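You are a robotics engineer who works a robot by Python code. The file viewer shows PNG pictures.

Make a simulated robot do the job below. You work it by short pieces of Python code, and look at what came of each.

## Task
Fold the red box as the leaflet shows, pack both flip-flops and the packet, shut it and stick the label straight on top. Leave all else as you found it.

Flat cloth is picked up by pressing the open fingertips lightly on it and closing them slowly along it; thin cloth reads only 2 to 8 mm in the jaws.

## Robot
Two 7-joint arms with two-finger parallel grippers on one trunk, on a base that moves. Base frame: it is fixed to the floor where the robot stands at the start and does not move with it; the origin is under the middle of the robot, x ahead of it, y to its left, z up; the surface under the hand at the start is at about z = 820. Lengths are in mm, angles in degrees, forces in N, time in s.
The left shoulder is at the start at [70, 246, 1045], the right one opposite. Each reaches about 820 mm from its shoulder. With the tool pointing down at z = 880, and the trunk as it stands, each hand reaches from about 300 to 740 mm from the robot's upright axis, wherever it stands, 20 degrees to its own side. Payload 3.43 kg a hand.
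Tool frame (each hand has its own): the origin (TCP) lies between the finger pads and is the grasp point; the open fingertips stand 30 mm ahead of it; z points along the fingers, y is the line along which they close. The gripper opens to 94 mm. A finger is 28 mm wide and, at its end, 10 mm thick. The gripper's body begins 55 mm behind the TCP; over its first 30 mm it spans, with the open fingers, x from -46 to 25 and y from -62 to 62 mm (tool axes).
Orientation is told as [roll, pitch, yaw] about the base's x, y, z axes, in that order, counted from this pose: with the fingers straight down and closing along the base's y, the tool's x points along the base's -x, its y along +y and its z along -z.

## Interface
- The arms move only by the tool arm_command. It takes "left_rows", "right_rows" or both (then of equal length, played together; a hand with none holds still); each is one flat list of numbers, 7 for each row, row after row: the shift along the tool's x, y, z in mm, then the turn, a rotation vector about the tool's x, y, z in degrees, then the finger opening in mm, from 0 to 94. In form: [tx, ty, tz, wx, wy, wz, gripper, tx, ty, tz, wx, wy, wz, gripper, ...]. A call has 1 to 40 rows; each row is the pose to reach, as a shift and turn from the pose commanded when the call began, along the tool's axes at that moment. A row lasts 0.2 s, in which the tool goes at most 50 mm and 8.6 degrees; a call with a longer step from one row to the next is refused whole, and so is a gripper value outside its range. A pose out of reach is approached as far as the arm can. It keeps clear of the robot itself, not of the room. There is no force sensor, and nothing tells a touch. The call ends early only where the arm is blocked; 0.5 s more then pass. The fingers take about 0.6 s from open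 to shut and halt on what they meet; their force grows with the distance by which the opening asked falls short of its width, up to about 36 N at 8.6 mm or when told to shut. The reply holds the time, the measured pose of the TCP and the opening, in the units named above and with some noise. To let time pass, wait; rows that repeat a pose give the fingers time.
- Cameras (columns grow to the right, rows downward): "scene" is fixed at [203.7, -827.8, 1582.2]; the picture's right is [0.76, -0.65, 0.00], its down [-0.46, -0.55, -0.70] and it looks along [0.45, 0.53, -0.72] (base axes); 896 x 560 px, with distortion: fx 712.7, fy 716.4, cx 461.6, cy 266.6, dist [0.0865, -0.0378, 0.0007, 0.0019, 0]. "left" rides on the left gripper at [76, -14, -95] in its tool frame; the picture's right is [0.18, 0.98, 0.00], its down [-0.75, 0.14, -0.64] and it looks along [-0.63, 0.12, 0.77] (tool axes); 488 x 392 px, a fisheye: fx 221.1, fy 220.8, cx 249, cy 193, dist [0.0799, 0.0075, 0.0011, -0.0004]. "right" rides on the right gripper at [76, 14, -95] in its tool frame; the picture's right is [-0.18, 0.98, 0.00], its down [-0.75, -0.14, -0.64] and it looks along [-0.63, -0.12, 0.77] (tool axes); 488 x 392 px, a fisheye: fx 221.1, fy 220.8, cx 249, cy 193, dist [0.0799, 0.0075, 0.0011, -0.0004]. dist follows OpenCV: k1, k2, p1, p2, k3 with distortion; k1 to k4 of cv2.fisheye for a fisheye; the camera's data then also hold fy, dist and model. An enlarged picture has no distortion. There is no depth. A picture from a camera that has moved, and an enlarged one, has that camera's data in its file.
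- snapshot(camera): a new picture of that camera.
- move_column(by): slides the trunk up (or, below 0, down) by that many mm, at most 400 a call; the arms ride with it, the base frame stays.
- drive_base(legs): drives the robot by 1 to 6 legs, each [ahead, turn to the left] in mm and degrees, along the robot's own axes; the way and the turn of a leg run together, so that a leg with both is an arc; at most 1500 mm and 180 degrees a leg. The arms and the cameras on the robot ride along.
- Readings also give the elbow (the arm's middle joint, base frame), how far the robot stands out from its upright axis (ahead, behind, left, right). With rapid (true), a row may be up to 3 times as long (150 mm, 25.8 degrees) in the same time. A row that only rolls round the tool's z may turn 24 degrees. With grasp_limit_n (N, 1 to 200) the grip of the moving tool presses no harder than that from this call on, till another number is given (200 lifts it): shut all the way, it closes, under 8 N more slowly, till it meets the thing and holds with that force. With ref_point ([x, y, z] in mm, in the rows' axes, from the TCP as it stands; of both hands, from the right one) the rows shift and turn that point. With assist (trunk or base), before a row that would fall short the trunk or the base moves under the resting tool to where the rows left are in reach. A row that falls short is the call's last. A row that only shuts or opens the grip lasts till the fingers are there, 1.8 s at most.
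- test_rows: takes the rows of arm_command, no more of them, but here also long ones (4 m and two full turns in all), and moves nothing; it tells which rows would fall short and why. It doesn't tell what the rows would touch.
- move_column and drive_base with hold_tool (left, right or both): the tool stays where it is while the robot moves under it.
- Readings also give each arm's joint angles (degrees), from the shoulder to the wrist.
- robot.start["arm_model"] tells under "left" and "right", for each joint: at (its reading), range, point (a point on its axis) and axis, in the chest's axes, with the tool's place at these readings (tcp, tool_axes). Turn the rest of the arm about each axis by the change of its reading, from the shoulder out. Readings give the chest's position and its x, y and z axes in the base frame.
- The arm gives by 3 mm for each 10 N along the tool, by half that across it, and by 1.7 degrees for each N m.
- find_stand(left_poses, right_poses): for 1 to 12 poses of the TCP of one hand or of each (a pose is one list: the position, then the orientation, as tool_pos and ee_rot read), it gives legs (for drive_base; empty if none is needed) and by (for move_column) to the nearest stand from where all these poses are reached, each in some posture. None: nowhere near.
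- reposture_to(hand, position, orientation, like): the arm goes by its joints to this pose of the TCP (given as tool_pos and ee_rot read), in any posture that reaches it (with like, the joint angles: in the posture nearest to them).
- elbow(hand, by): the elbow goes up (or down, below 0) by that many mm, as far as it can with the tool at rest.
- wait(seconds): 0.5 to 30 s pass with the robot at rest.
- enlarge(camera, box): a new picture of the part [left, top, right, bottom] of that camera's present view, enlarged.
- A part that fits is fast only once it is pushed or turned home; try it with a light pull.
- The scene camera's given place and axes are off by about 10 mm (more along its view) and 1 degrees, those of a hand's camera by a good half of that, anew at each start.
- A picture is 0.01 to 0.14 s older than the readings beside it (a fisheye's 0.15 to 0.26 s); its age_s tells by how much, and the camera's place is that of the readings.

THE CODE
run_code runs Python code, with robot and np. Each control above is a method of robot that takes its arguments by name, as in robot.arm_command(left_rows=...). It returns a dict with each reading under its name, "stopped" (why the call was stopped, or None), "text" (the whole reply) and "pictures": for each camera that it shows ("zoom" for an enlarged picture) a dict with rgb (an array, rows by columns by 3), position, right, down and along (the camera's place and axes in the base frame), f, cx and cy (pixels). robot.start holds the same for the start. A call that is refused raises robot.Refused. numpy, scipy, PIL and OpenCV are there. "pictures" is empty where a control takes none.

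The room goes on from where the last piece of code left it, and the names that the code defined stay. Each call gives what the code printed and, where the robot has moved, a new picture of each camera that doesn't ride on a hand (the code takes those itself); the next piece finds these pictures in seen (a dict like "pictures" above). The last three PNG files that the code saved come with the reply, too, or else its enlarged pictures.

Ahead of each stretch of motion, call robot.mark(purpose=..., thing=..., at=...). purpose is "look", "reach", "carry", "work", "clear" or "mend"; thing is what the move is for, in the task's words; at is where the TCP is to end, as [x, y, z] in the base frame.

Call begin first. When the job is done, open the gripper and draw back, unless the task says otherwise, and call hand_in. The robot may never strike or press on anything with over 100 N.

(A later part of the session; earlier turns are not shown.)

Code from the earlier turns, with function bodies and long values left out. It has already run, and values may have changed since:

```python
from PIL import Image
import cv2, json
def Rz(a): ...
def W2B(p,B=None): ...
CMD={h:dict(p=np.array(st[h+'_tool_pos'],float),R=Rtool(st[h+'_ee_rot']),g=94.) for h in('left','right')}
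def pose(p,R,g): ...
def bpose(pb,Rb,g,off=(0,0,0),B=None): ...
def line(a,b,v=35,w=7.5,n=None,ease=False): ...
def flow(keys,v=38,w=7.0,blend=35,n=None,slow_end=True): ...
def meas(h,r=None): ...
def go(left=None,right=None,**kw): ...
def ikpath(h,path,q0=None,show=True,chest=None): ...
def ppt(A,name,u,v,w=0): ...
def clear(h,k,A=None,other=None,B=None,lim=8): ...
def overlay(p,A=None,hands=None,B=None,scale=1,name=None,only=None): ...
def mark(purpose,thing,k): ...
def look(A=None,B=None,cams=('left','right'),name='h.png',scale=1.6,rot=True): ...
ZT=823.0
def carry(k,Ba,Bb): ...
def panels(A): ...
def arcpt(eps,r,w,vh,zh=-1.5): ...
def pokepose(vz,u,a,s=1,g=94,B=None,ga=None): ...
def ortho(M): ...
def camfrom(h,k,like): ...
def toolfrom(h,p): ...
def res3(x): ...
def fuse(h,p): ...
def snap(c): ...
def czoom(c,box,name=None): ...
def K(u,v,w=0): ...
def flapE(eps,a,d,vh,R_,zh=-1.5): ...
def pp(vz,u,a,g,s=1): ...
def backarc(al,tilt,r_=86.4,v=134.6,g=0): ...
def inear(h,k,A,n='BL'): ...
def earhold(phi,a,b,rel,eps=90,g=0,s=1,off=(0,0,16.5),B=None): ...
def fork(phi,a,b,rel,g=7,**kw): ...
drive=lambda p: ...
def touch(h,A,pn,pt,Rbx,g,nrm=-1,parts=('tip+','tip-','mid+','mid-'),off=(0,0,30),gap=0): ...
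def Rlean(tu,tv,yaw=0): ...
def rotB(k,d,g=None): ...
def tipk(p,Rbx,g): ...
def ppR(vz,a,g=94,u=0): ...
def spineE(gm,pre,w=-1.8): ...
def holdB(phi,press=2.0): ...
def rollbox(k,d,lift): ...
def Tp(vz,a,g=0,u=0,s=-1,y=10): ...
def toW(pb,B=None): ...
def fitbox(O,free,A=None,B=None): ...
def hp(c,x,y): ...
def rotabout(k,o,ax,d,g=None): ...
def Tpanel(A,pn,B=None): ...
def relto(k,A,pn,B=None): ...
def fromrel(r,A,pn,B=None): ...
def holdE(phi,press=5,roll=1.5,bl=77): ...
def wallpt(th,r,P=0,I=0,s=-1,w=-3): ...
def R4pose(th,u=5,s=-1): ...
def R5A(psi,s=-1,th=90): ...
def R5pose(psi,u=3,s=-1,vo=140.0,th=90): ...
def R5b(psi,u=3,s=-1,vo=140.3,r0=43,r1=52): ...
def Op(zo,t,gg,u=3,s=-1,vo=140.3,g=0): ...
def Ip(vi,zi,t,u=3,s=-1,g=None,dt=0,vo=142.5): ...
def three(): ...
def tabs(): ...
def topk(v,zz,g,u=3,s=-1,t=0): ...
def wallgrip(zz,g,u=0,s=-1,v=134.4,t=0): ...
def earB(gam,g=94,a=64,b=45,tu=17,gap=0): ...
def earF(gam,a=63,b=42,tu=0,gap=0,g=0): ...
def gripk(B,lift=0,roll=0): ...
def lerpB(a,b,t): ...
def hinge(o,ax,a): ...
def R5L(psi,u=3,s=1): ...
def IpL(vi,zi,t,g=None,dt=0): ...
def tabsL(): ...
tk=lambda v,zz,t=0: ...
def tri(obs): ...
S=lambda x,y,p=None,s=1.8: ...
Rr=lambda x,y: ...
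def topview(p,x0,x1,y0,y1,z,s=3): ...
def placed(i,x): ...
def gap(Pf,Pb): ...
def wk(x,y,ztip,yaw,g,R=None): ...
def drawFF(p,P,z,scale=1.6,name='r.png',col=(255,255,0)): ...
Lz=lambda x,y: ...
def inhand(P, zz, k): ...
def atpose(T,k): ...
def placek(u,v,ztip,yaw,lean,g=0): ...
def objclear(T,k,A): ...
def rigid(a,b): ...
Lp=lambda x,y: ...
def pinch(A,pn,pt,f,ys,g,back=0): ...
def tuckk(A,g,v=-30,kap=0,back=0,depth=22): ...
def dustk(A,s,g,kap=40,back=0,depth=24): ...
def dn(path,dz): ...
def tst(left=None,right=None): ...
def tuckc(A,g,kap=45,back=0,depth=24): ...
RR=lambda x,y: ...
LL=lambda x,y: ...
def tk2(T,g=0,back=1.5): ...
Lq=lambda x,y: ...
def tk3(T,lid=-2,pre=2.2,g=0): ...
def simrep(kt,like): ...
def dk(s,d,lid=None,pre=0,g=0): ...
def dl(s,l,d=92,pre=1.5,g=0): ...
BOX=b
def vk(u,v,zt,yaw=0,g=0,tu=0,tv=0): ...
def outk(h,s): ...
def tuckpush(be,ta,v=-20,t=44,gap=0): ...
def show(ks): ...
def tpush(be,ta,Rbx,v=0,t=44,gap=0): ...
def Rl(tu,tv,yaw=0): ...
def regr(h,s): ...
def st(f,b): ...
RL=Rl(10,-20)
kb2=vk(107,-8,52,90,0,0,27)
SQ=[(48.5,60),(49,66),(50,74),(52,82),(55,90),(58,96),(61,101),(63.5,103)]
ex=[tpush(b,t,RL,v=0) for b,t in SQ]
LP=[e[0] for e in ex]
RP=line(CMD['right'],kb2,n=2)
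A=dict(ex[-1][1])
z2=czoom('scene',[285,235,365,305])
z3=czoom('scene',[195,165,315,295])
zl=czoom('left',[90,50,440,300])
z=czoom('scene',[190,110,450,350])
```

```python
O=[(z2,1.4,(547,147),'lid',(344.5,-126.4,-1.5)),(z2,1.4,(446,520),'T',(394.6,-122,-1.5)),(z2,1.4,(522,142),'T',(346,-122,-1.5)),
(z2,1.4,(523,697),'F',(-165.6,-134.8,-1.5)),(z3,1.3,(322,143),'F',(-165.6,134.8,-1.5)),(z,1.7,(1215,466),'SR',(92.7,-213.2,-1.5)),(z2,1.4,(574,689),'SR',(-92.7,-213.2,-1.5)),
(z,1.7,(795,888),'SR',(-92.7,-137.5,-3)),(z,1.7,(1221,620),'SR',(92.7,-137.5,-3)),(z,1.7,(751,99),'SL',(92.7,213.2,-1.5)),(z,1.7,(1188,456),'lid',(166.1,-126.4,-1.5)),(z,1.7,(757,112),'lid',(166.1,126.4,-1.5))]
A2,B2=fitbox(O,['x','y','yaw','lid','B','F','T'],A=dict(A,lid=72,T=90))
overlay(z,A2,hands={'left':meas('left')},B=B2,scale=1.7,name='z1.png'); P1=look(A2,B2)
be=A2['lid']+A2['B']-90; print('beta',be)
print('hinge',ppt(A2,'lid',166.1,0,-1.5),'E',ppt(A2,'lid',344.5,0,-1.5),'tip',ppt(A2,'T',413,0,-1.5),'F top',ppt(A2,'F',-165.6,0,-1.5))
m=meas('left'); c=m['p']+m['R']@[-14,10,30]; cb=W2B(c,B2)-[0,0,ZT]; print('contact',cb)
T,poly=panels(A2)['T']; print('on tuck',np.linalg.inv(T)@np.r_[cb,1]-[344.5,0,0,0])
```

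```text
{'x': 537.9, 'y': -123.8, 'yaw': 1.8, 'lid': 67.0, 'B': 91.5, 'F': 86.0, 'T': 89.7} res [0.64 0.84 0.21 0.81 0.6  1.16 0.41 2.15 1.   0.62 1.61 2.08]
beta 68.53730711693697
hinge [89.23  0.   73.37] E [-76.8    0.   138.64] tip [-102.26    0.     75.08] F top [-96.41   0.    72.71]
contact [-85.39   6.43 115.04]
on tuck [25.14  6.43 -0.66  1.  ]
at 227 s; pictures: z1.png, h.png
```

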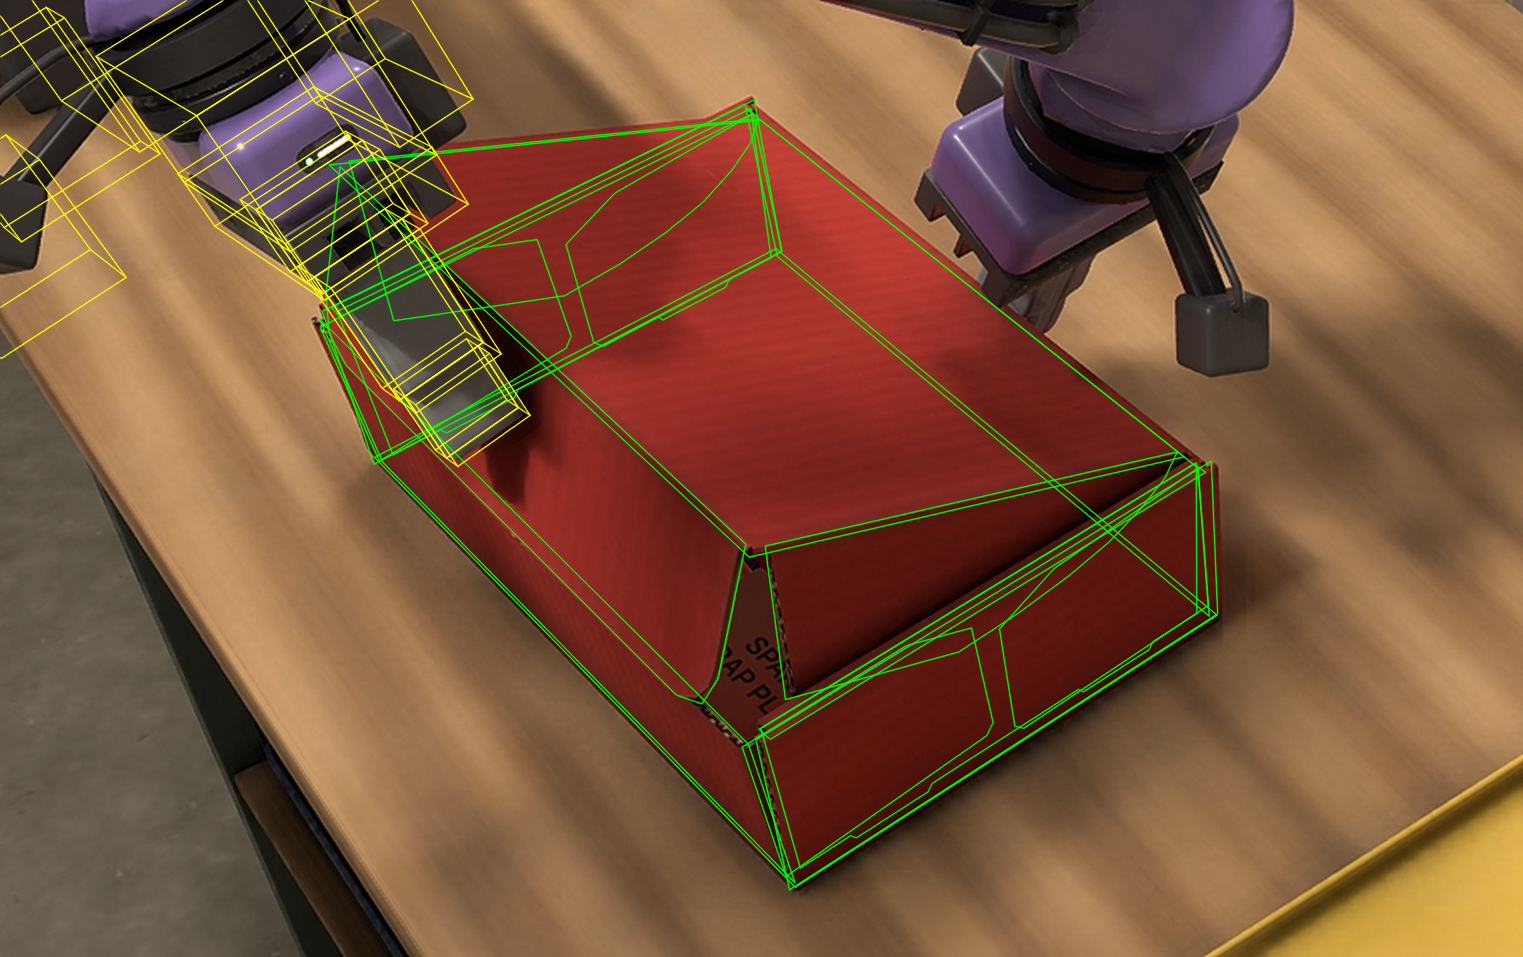

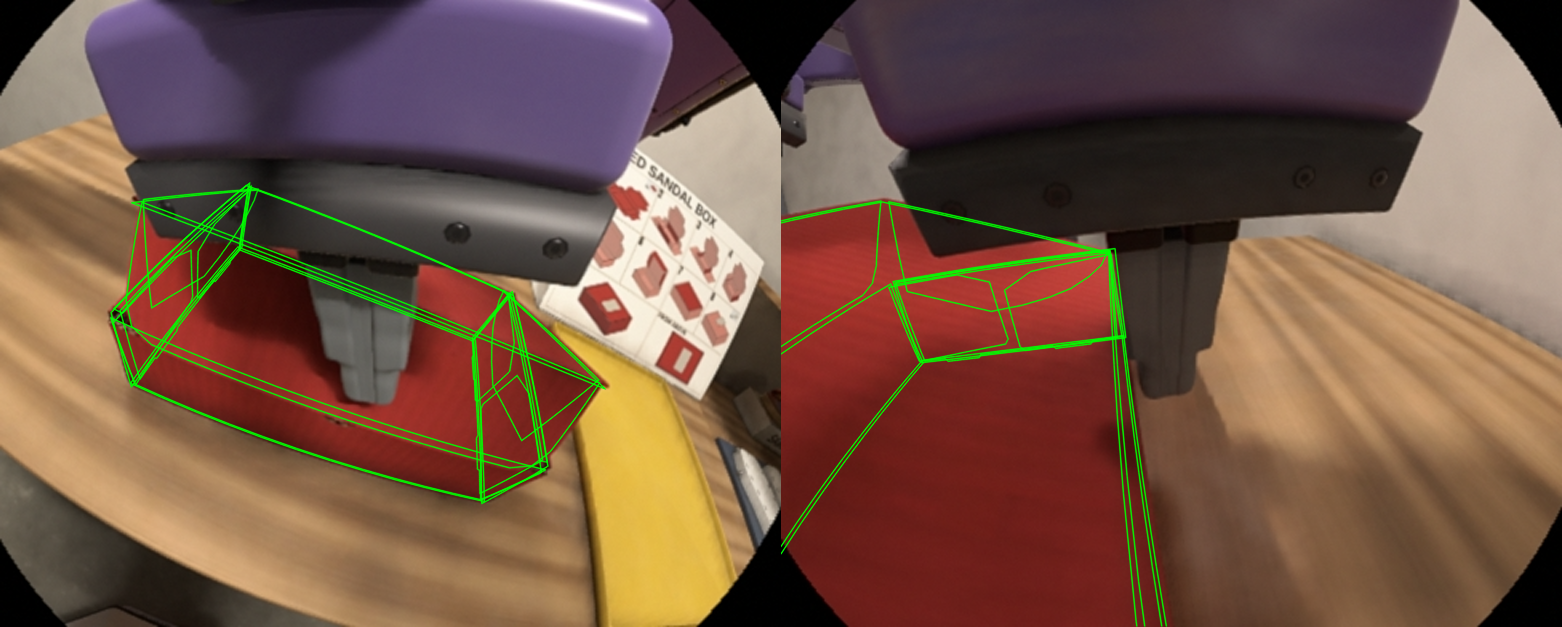

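```python
A=dict(A2); BOX['c']=B2['c'].copy(); BOX['yaw']=B2['yaw']
Aref=dict(A); kref=dict(CMD['left'])
def stick(be,ta,t=25,extra=0):
    a=dict(Aref,lid=be+90-Aref['B'],T=ta)
    d=toW(ppt(a,'T',344.5+t,0,-3))-toW(ppt(Aref,'T',344.5+t,0,-3))
    return pose(kref['p']+d+Rz(BOX['yaw'])@[extra,0,0],kref['R'],0),a
SQ=[(66,89.5,0),(64,91,0),(63.5,96,0.5),(64,101,1),(65.5,104,1.3)]
ex=[stick(b,t,extra=e) for b,t,e in SQ]; LP=[e[0] for e in ex]
for k,a in ex: print(np.round(k['p']-kref['p'],1),np.round(ppt(a,'T',413,0,-1.5),1))
mark('mend','red box tuck flap',LP[-1])
r=go(left=LP)
A=dict(ex[-1][1])
z=czoom('scene',[190,110,450,350]); overlay(z,A,scale=1.7,name='z1.png')
z2=czoom('scene',[285,235,365,305]); overlay(z2,A,scale=1.4,name='z2.png',only=('T','F','lid'))
P1=look(A)
```

```text
[2.  0.1 7.8] [-102.2    0.    83.7]
[ 4.4  0.1 13.6] [-100.1    0.    89.5]
[ 7.4  0.2 14.1] [-94.5   0.   88.9]
[ 9.4  0.3 11.8] [-88.9   0.   85.5]
[9.6 0.3 7.1] [-85.6   0.   80.1]
t 228.1 stopped: None chest [-0.3, -0.2, 1244.8]
  left pos [ 442.7 -120.7  971.8] err(box axes) [-2.41 -2.5   0.24] rot err [-0.    0.5  -0.27] g 0.1 q [ 76  11  88  95 -90 -78 109]
  right pos [ 644.2 -142.1  903.5] err(box axes) [1.96 0.32 1.77] rot err [ 0.   -0.36  0.35] g 0.0 q [  94  -13  -28   43 -138   77   41]
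at 228 s; pictures: scene, z1.png, z2.png, h.png
```

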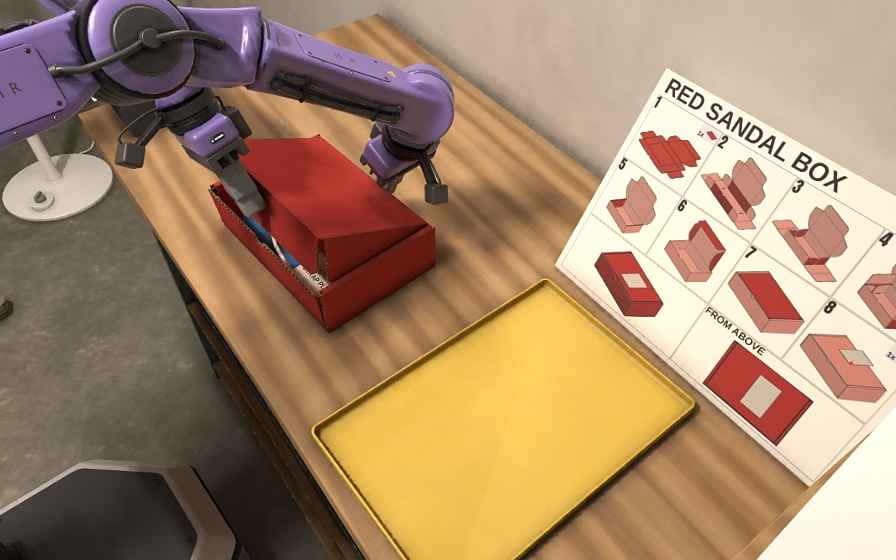

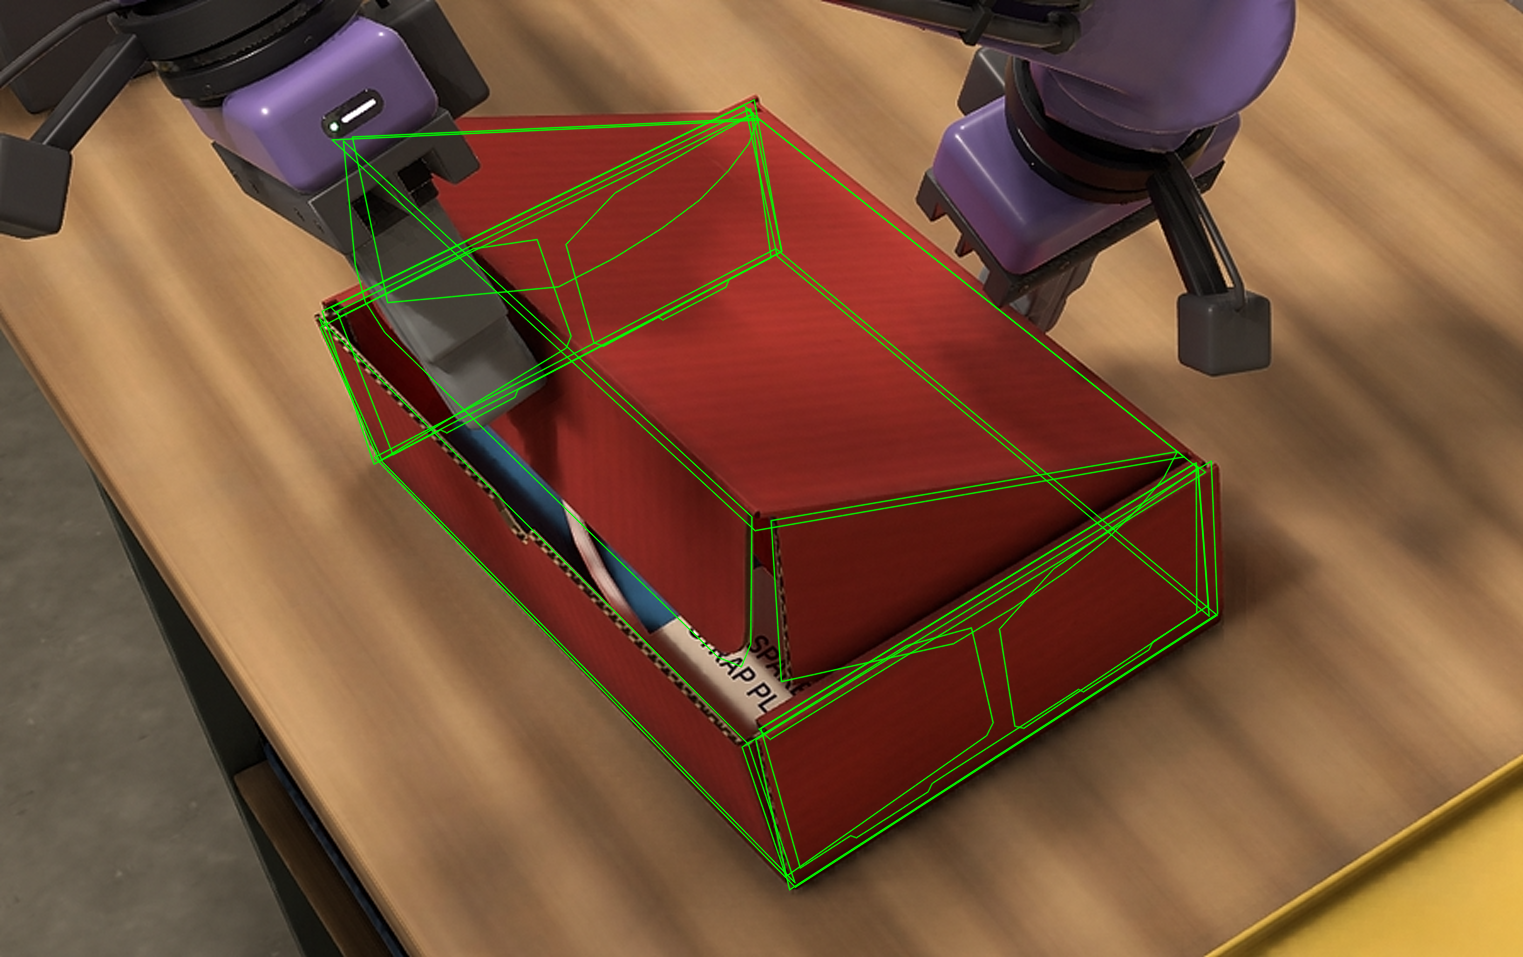

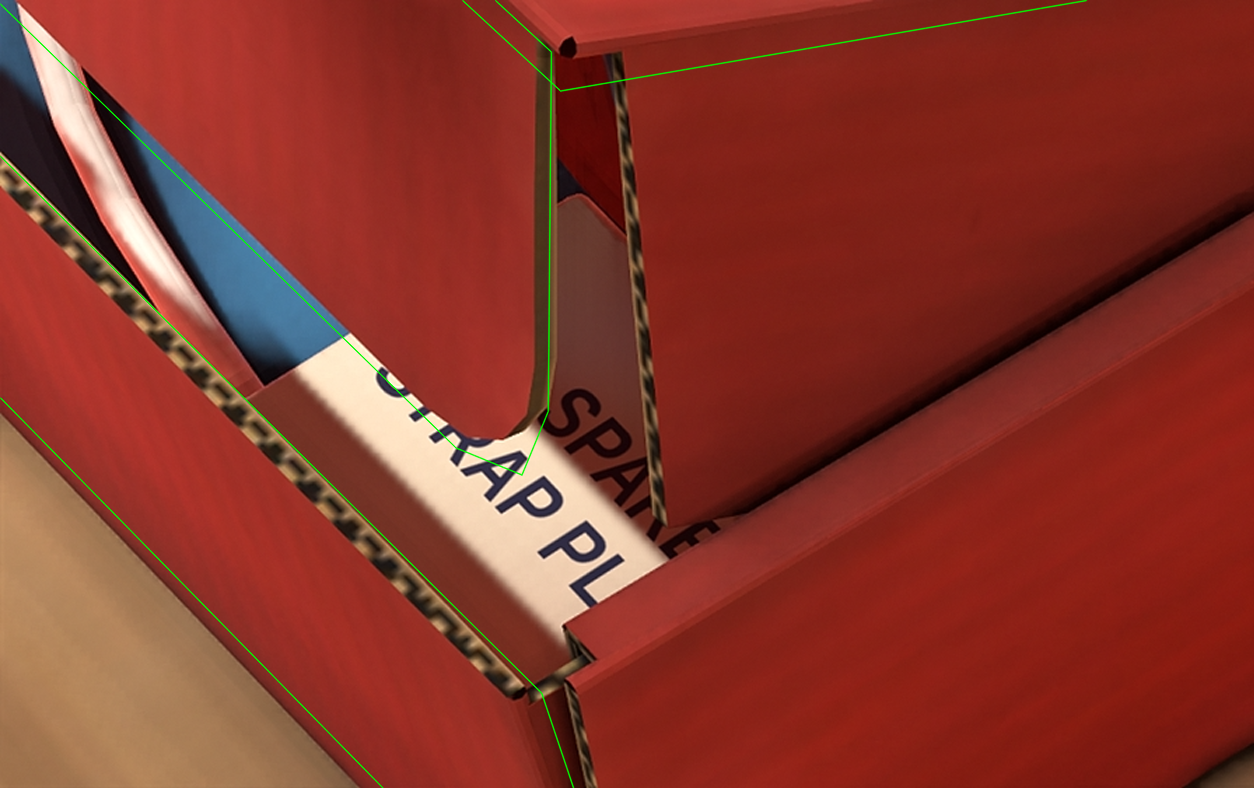

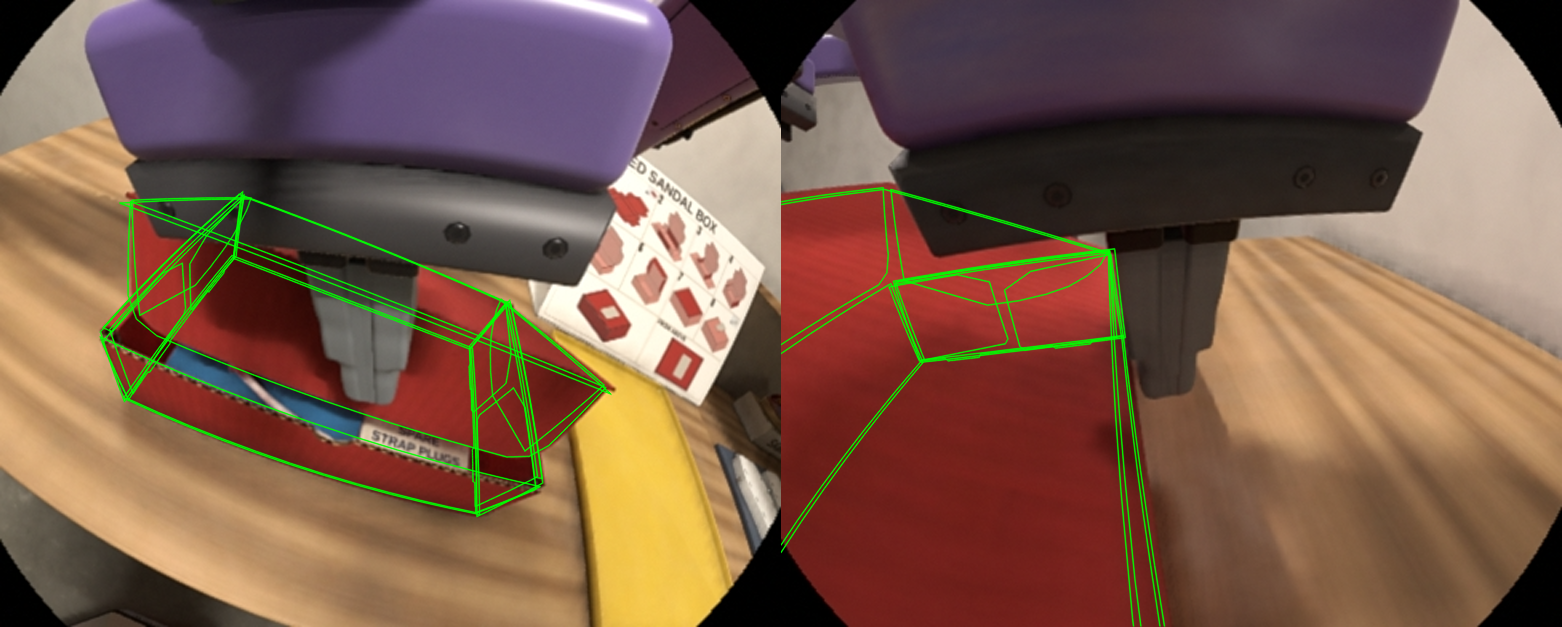

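```python
SQ=[(68,103.5,1.2),(71,102,1),(74,99.5,0.7),(77,96.5,0.3),(79,94,0)]
ex=[stick(b,t,extra=e) for b,t,e in SQ]; LP=[e[0] for e in ex]
for k,a in ex: print(np.round(k['p']-kref['p'],1),np.round(ppt(a,'T',413,0,-1.5),1),clear('left',k,a,lim=8)[:4])
off=pose(LP[-1]['p']+Rz(BOX['yaw'])@[-9,0,1],LP[-1]['R'],0)
LP=LP+line(LP[-1],off,n=2)
mark('work','red box tuck flap',LP[-1])
r=go(left=LP)
A=dict(ex[-1][1])
z=czoom('scene',[190,110,450,350]); overlay(z,A,scale=1.7,name='z1.png')
z2=czoom('scene',[285,235,365,305]); overlay(z2,A,scale=1.4,name='z2.png',only=('T','F','lid'))
P1=look(A)
```

```text
[ 7.3  0.2 -0.3] [-86.4   0.   72.5] [(-4.6, 'tip+', 'T'), (-3.4, 'tip-', 'T'), (-0.2, 'mid+', 'T'), (0.9, 'mid+', 'lid')]
[ 4.5  0.1 -9.2] [-87.9   0.   63.5] [(-4.4, 'tip+', 'T'), (-3.3, 'tip-', 'T'), (-0.5, 'mid+', 'T'), (0.5, 'mid+', 'lid')]
[  1.6   0.  -18.1] [-90.1   0.   54.5] [(-4.1, 'tip+', 'T'), (-3.1, 'tip-', 'T'), (-0.4, 'mid+', 'T'), (0.5, 'mid-', 'lid')]
[ -1.2  -0.  -27.2] [-92.4   0.   45.5] [(-3.8, 'tip+', 'T'), (-2.7, 'tip-', 'T'), (0.0, 'mid+', 'T'), (0.9, 'mid-', 'lid')]
[ -3.   -0.1 -33.2] [-94.3   0.   39.5] [(-3.5, 'tip+', 'T'), (-2.4, 'tip-', 'T'), (0.5, 'mid+', 'T'), (1.5, 'mid+', 'lid')]
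t 230.0 stopped: None chest [-0.2, 0.5, 1245.7]
  left pos [ 423.6 -121.6  932.5] err(box axes) [ 0.07 -2.8   0.22] rot err [-0.1  -0.   -0.09] g 0.1 q [ 72  11  85  96 -98 -75 111]
  right pos [ 643.9 -142.2  903.1] err(box axes) [1.66 0.23 1.37] rot err [ 0.   -0.27  0.09] g 0.0 q [  93  -13  -28   43 -138   77   41]
at 230 s; pictures: scene, z1.png, z2.png, h.png
```

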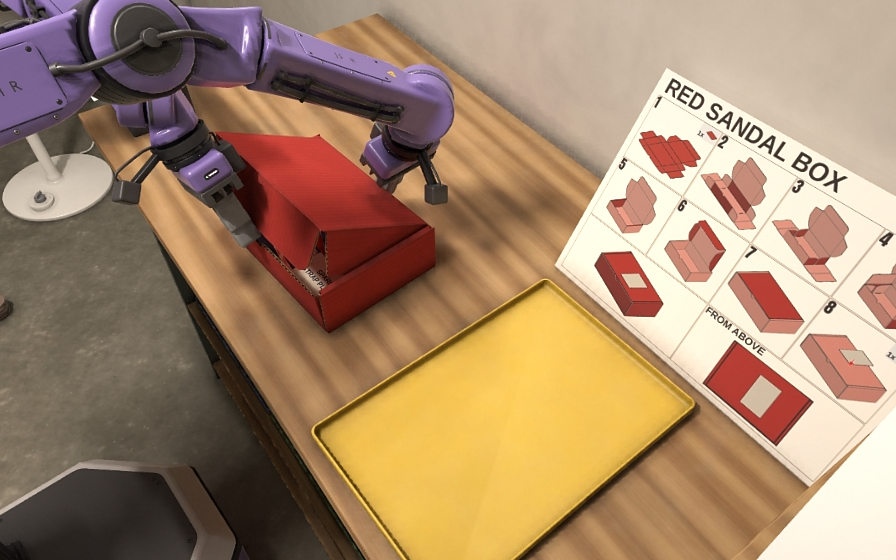

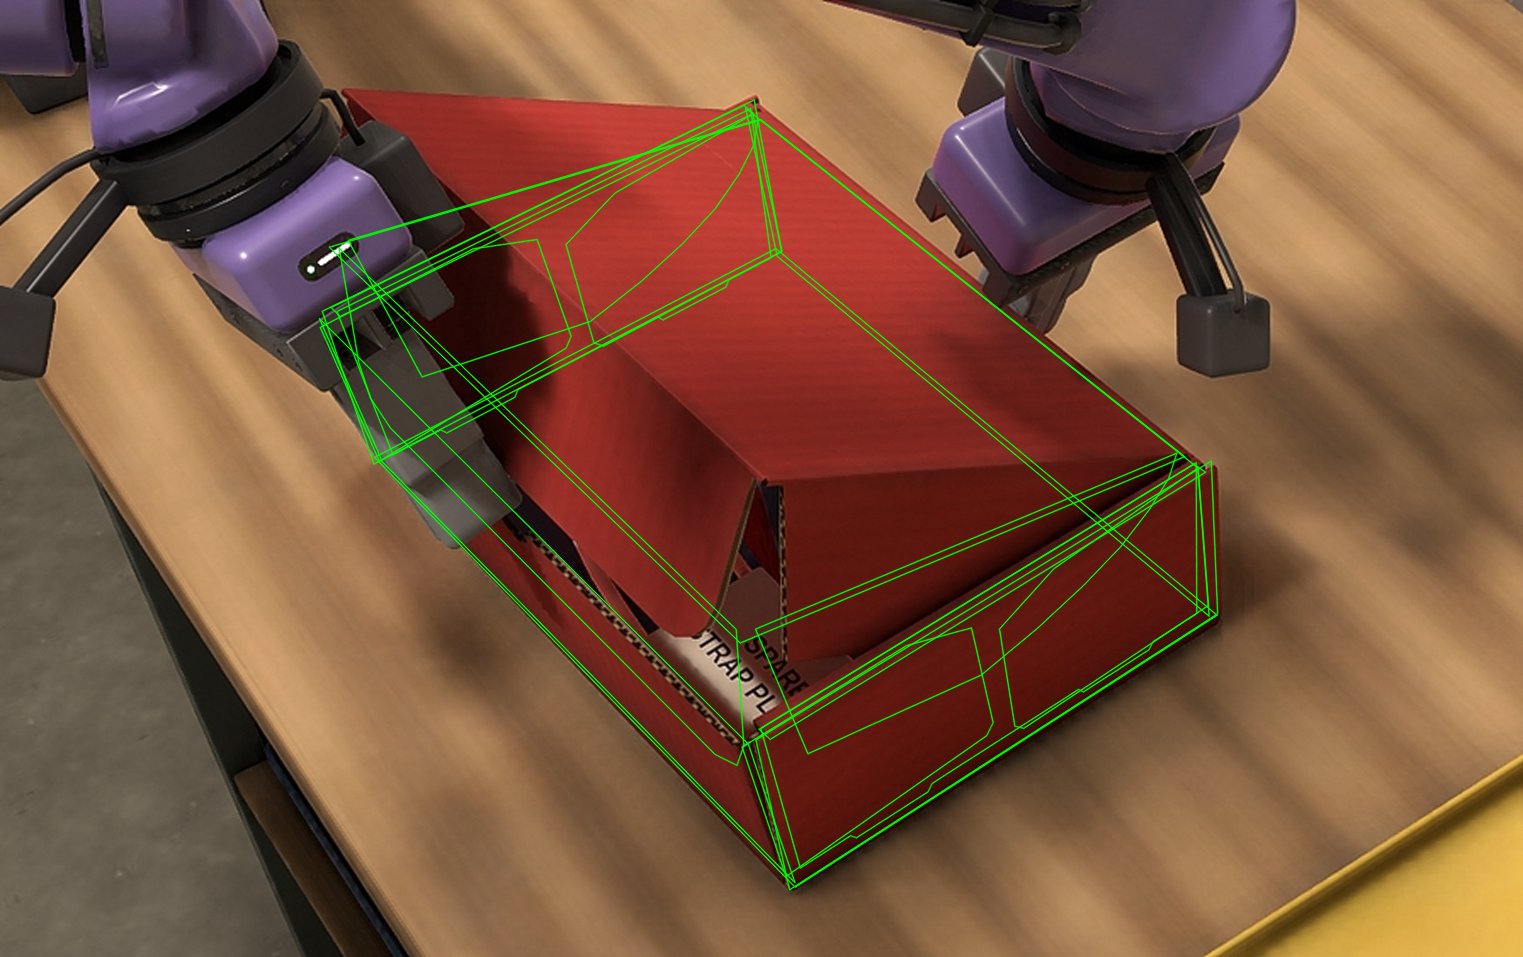

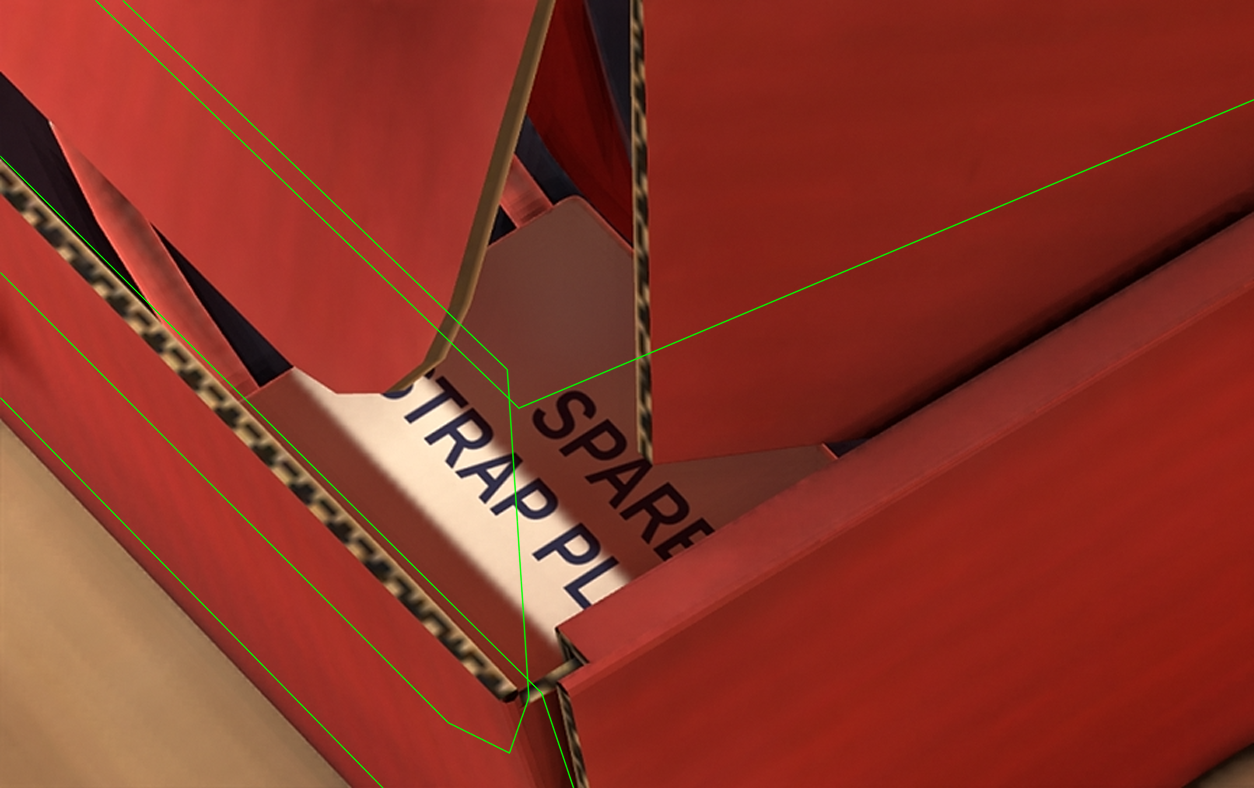

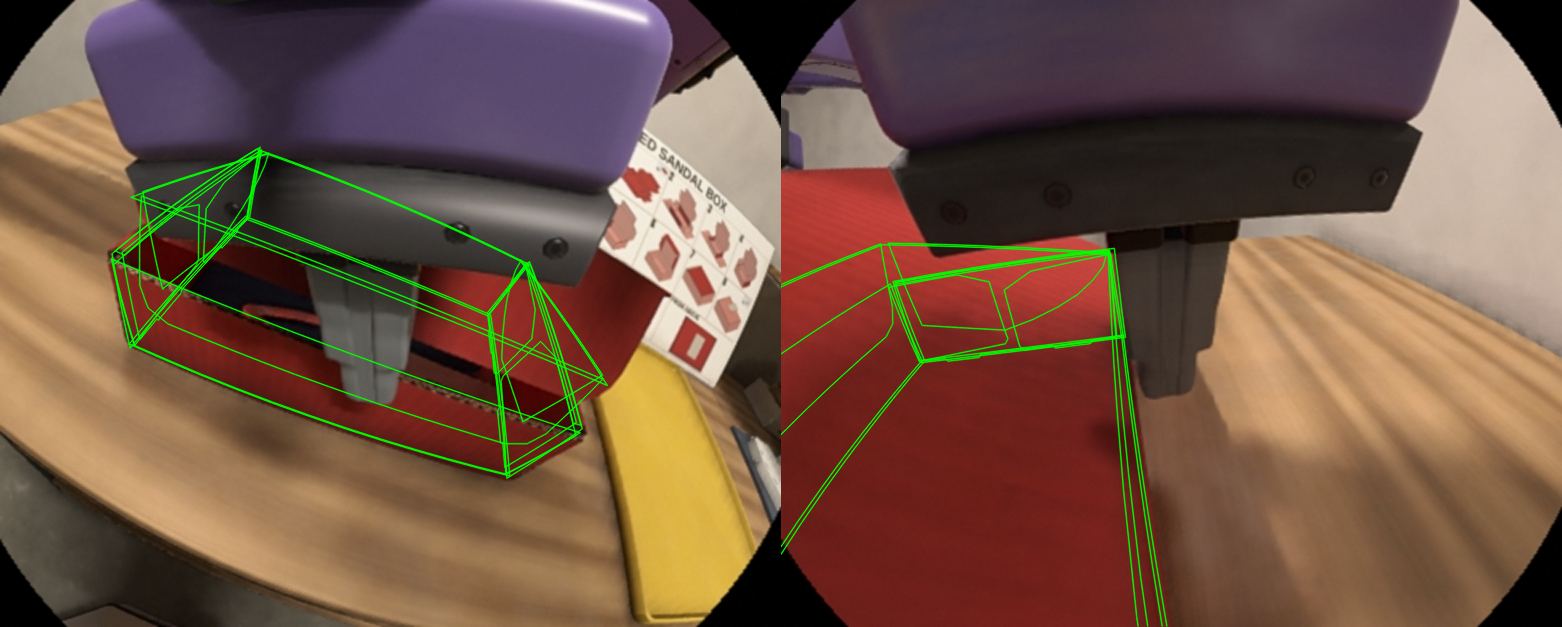

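```python
O=[(z,1.7,(765,481),'lid',(344.5,-126.4,-1.5)),(z,1.7,(344,91),'lid',(344.5,126.4,-1.5)),(z2,1.4,(462,302),'T',(394.6,-122,-1.5)),(z2,1.4,(646,460),'DR',(315.3,-191.9,-1.5)),
(z2,1.4,(513,697),'F',(-165.6,-134.8,-1.5)),(z,1.7,(1213,466),'SR',(92.7,-213.2,-1.5)),(z2,1.4,(563,689),'SR',(-92.7,-213.2,-1.5)),
(z,1.7,(793,888),'SR',(-92.7,-137.5,-3)),(z,1.7,(1219,620),'SR',(92.7,-137.5,-3)),(z,1.7,(753,98),'SL',(92.7,213.2,-1.5)),(z,1.7,(1186,456),'lid',(166.1,-126.4,-1.5)),(z,1.7,(758,110),'lid',(166.1,126.4,-1.5))]
A2,B2=fitbox(O,['x','y','yaw','lid','B','F','T','DR'],A=dict(A,lid=60,T=90))
overlay(z,A2,hands={'left':meas('left')},B=B2,scale=1.7,name='z1.png'); P1=look(A2,B2)
be=A2['lid']+A2['B']-90; print('beta',be)
print('hinge',ppt(A2,'lid',166.1,0,-1.5),'E',ppt(A2,'lid',344.5,0,-1.5),'tip',ppt(A2,'T',413,0,-1.5),'F top',ppt(A2,'F',-165.6,0,-1.5))
m=meas('left'); c=m['p']+m['R']@[-14,10,30]; cb=W2B(c,B2)-[0,0,ZT]; print('contact',cb)
T,poly=panels(A2)['T']; print('on tuck',np.linalg.inv(T)@np.r_[cb,1]-[344.5,0,0,0])
print(clear('left',m,A2,B=B2,lim=15)); print(clear('right',meas('right'),A2,B=B2,lim=15))
z3=czoom('scene',[195,165,315,295]); Image.fromarray(cv2.resize(z3['rgb'],None,fx=1.3,fy=1.3,interpolation=cv2.INTER_CUBIC)).save('z3.png')
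```

```text
{'x': 538.1, 'y': -123.1, 'yaw': 1.5, 'lid': 58.6, 'B': 91.7, 'F': 85.5, 'T': 95.0, 'DR': 86.9} res [0.92 0.94 1.71 0.49 0.26 1.   0.67 1.84 0.97 0.67 1.5  2.37]
beta 60.261496557160456
hinge [89.01  0.   73.36] E [-65.89   0.   161.86] tip [-94.62   0.    99.71] F top [-97.06   0.    72.67]
contact [-95.15   3.75  80.8 ]
on tuck [85.89  3.75  5.94  1.  ]
[(2.2, 'mid+', 'T'), (2.4, 'tip-', 'T'), (2.5, 'tip+', 'T'), (5.2, 'mid-', 'T'), (6.3, 'tip+', 'F'), (9.8, 'tip-', 'F')]
[(-0.6, 'mid+', 'lid'), (-0.5, 'mid+', 'B'), (4.3, 'tip+', 'B'), (4.6, 'tip+', 'lid'), (14.3, 'tip-', 'B'), (14.6, 'tip-', 'lid'), (14.9, 'mid-', 'lid'), (15.0, 'mid-', 'B')]
at 230 s; pictures: z1.png, h.png, z3.png
```

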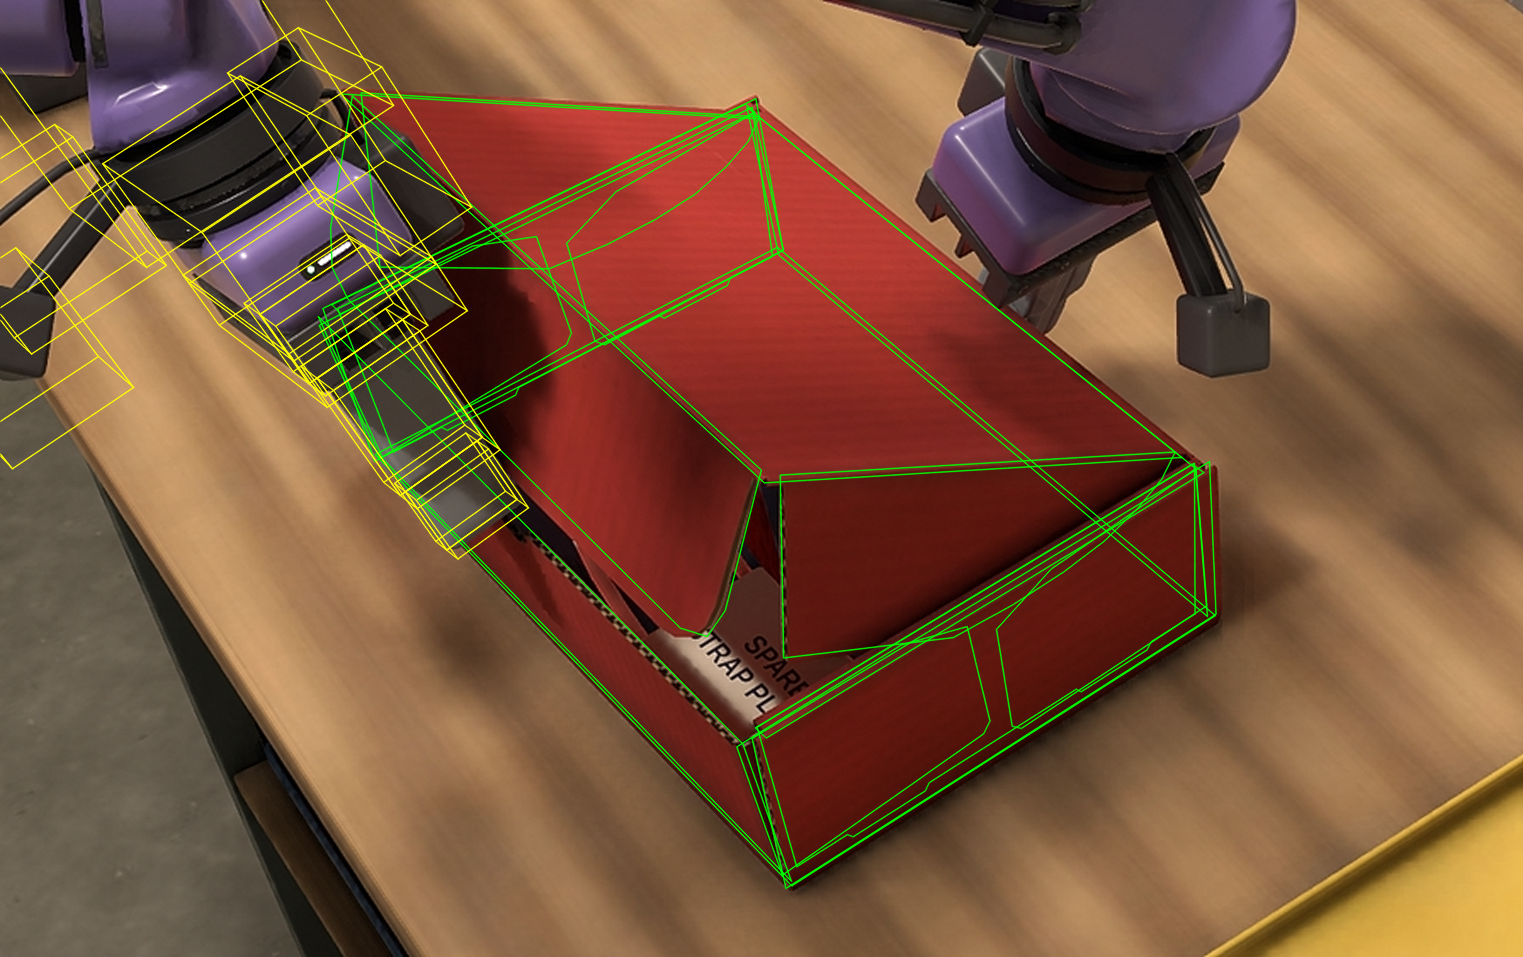

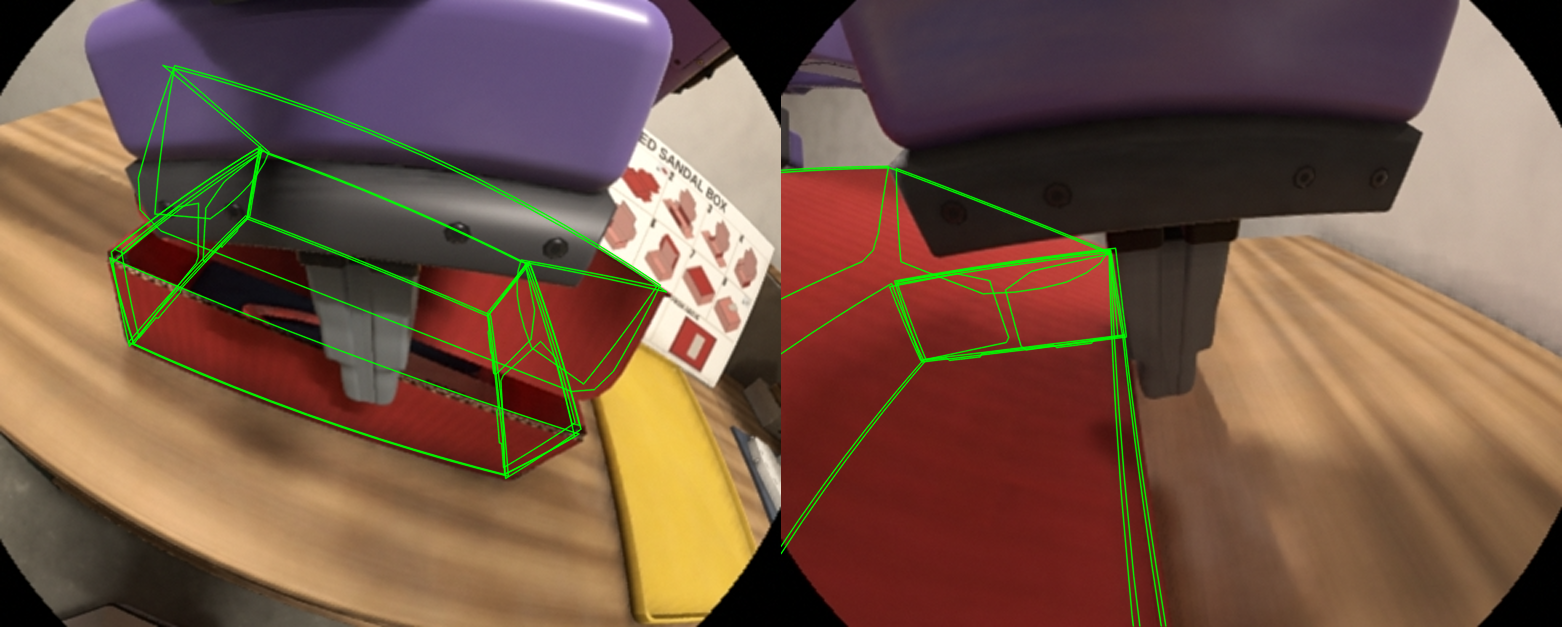

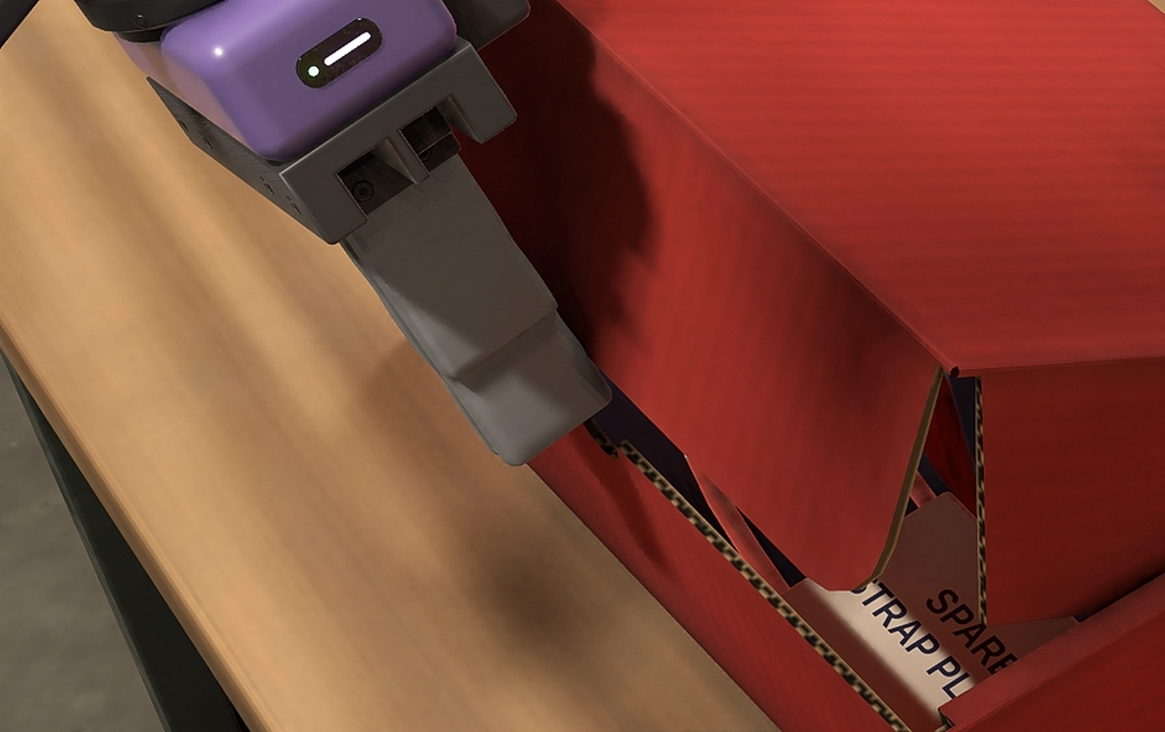

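```python
A=dict(A2); BOX['c']=B2['c'].copy(); BOX['yaw']=B2['yaw']
RZ=Rz(BOX['yaw'])
kl0=dict(CMD['left'])
kl1=pose(kl0['p']+RZ@[5,1,-4],kl0['R'],0); kl2=pose(kl0['p']+RZ@[6,2,-11],kl0['R'],0); kl3=pose(kl0['p']+RZ@[6,2,-17],kl0['R'],0)
RR=Rl(0,22,90)
def lidp(be,l=138,v=-55,gap=0,ta=98):
    a=dict(A,lid=be+90-A['B'],T=ta)
    # lowest front corner of the right finger on the lid's outer face
    T,_=panels(a)['lid']; n=-T[:3,2]
    return bpose(ppt(a,'lid',166.1+l,v,-3)+n*gap,RR,0,off=(14,10,30)),a
k,a=lidp(60); print(clear('right',k,a,other=kl3,lim=30))
kr0=CMD['right']
kR=[kr0,pose(kr0['p']+RZ@[10,-6,14],kr0['R'],0),pose(kr0['p']+RZ@[2,-22,62],kr0['R'],0),lidp(60,gap=22,l=120)[0],lidp(60,gap=8)[0]]
RP=flow(kR,v=36)
ex=[lidp(b) for b in(62,66,70,74,78,82,86,90)]
print(tst([kl1,kl2,kl3],[kr0]*3+RP+[e[0] for e in ex]))
for k in RP: print(clear('right',k,A,other=kl3,lim=20)[:3])
for k,a in ex: print(clear('right',k,a,other=kl3,lim=20)[:4])
ikpath('right',RP+[e[0] for e in ex],show=2);
```

```text
[(1.1, 'tip+', 'lid'), (5.4, 'tip-', 'lid'), (17.0, 'mid+', 'lid'), (24.6, 'mid-', 'lid'), (29.0, 'mid+', 'T')]
every row is in reach
[(10.6, 'tip+', 'B'), (10.6, 'tip+', 'lid'), (11.3, 'mid+', 'B')]
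[(16.6, 'tip+', 'B'), (16.6, 'tip+', 'lid')]
[]
[]
[]
[(19.7, 'tip+', 'lid')]
[(9.0, 'tip+', 'lid'), (13.9, 'tip-', 'lid')]
[(1.0, 'tip+', 'lid'), (5.0, 'tip-', 'lid'), (17.5, 'mid+', 'lid')]
[(1.0, 'tip+', 'lid'), (4.4, 'tip-', 'lid'), (18.5, 'mid+', 'lid')]
[(0.9, 'tip+', 'lid'), (3.7, 'tip-', 'lid'), (19.4, 'mid+', 'lid')]
[(0.8, 'tip+', 'lid'), (3.0, 'tip-', 'lid')]
[(0.7, 'tip+', 'lid'), (2.3, 'tip-', 'lid')]
[(0.6, 'tip+', 'lid'), (1.7, 'tip-', 'lid')]
[(0.4, 'tip+', 'lid'), (1.0, 'tip-', 'lid'), (31.9, 'rail', 'o_rail')]
[(0.3, 'tip+', 'lid'), (0.3, 'tip-', 'lid'), (29.5, 'rail', 'o_rail'), (34.3, 'pack', 'o_rail')]
0 [  94  -12  -29   41 -139   80   42] 0.0 0.0
1 [  99  -13  -28   47 -139   82   39] 0.0 0.0
2 [ 107  -16  -27   59 -139   80   35] 0.0 0.0
3 [ 115  -19  -26   72 -137   78   32] 0.2 0.0
4 [ 122  -22  -25   83 -135   76   29] 0.1 0.0
5 [ 128  -22  -21   91 -136   72   29] 0.0 0.0
6 [ 131  -22  -19   97 -135   69   27] 0.0 0.0
7 [ 130  -22  -18   98 -133   67   26] 0.0 0.0
8 [ 130  -22  -18   99 -132   66   26] 0.1 0.0
9 [ 129  -22  -17   99 -131   64   25] 0.1 0.0
10 [ 128  -22  -17   99 -129   63   24] 0.1 0.0
11 [ 127  -21  -17  100 -128   62   24] 0.1 0.0
12 [ 125  -21  -17   99 -127   61   23] 0.1 0.0
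13 [ 124  -21  -16   99 -126   60   23] 0.1 0.0
14 [ 123  -20  -16   98 -125   59   22] 0.1 0.0
at 230 s; pictures: scene
```

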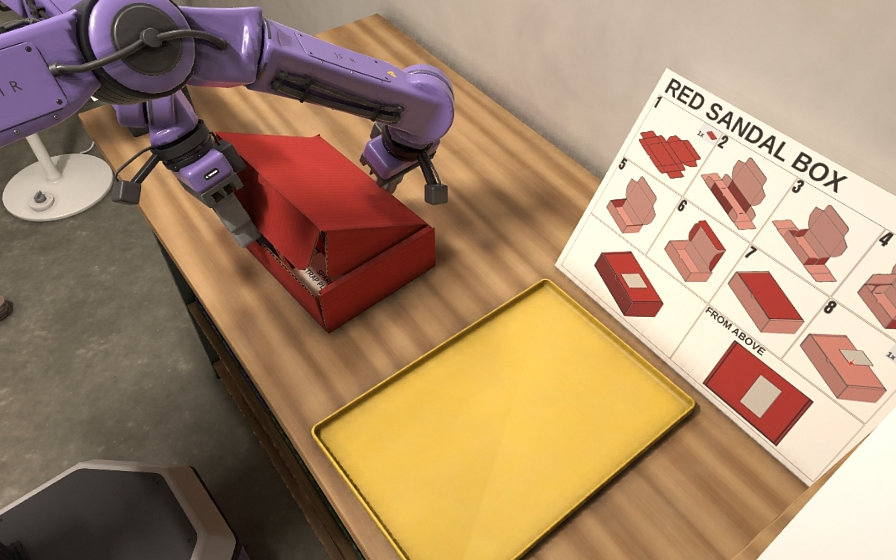

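```python
kl3=pose(kl0['p']+RZ@[6,2,-15],kl0['R'],0)
mark('work','red box front wall and tuck flap',kl3)
r=go(left=[kl1,kl2,kl3])
z=czoom('scene',[190,110,450,350]); overlay(z,A,scale=1.7,name='z1.png')
z3=czoom('scene',[195,165,315,295]); Image.fromarray(cv2.resize(z3['rgb'],None,fx=1.3,fy=1.3,interpolation=cv2.INTER_CUBIC)).save('z3.png')
P1=look(None)
```

```text
t 231.0 stopped: None chest [-0.4, 0.6, 1243.2]
  left pos [ 429.8 -117.4  918.1] err(box axes) [ 0.39 -0.76  0.82] rot err [ 0.1  -0.2  -0.06] g 0.1 q [ 71  11  85  95 -99 -74 110]
  right pos [ 643.8 -142.2  903. ] err(box axes) [1.56 0.24 1.27] rot err [ 0.   -0.27  0.09] g 0.0 q [  94  -13  -28   43 -138   77   41]
at 231 s; pictures: scene, z1.png, z3.png, h.png
```

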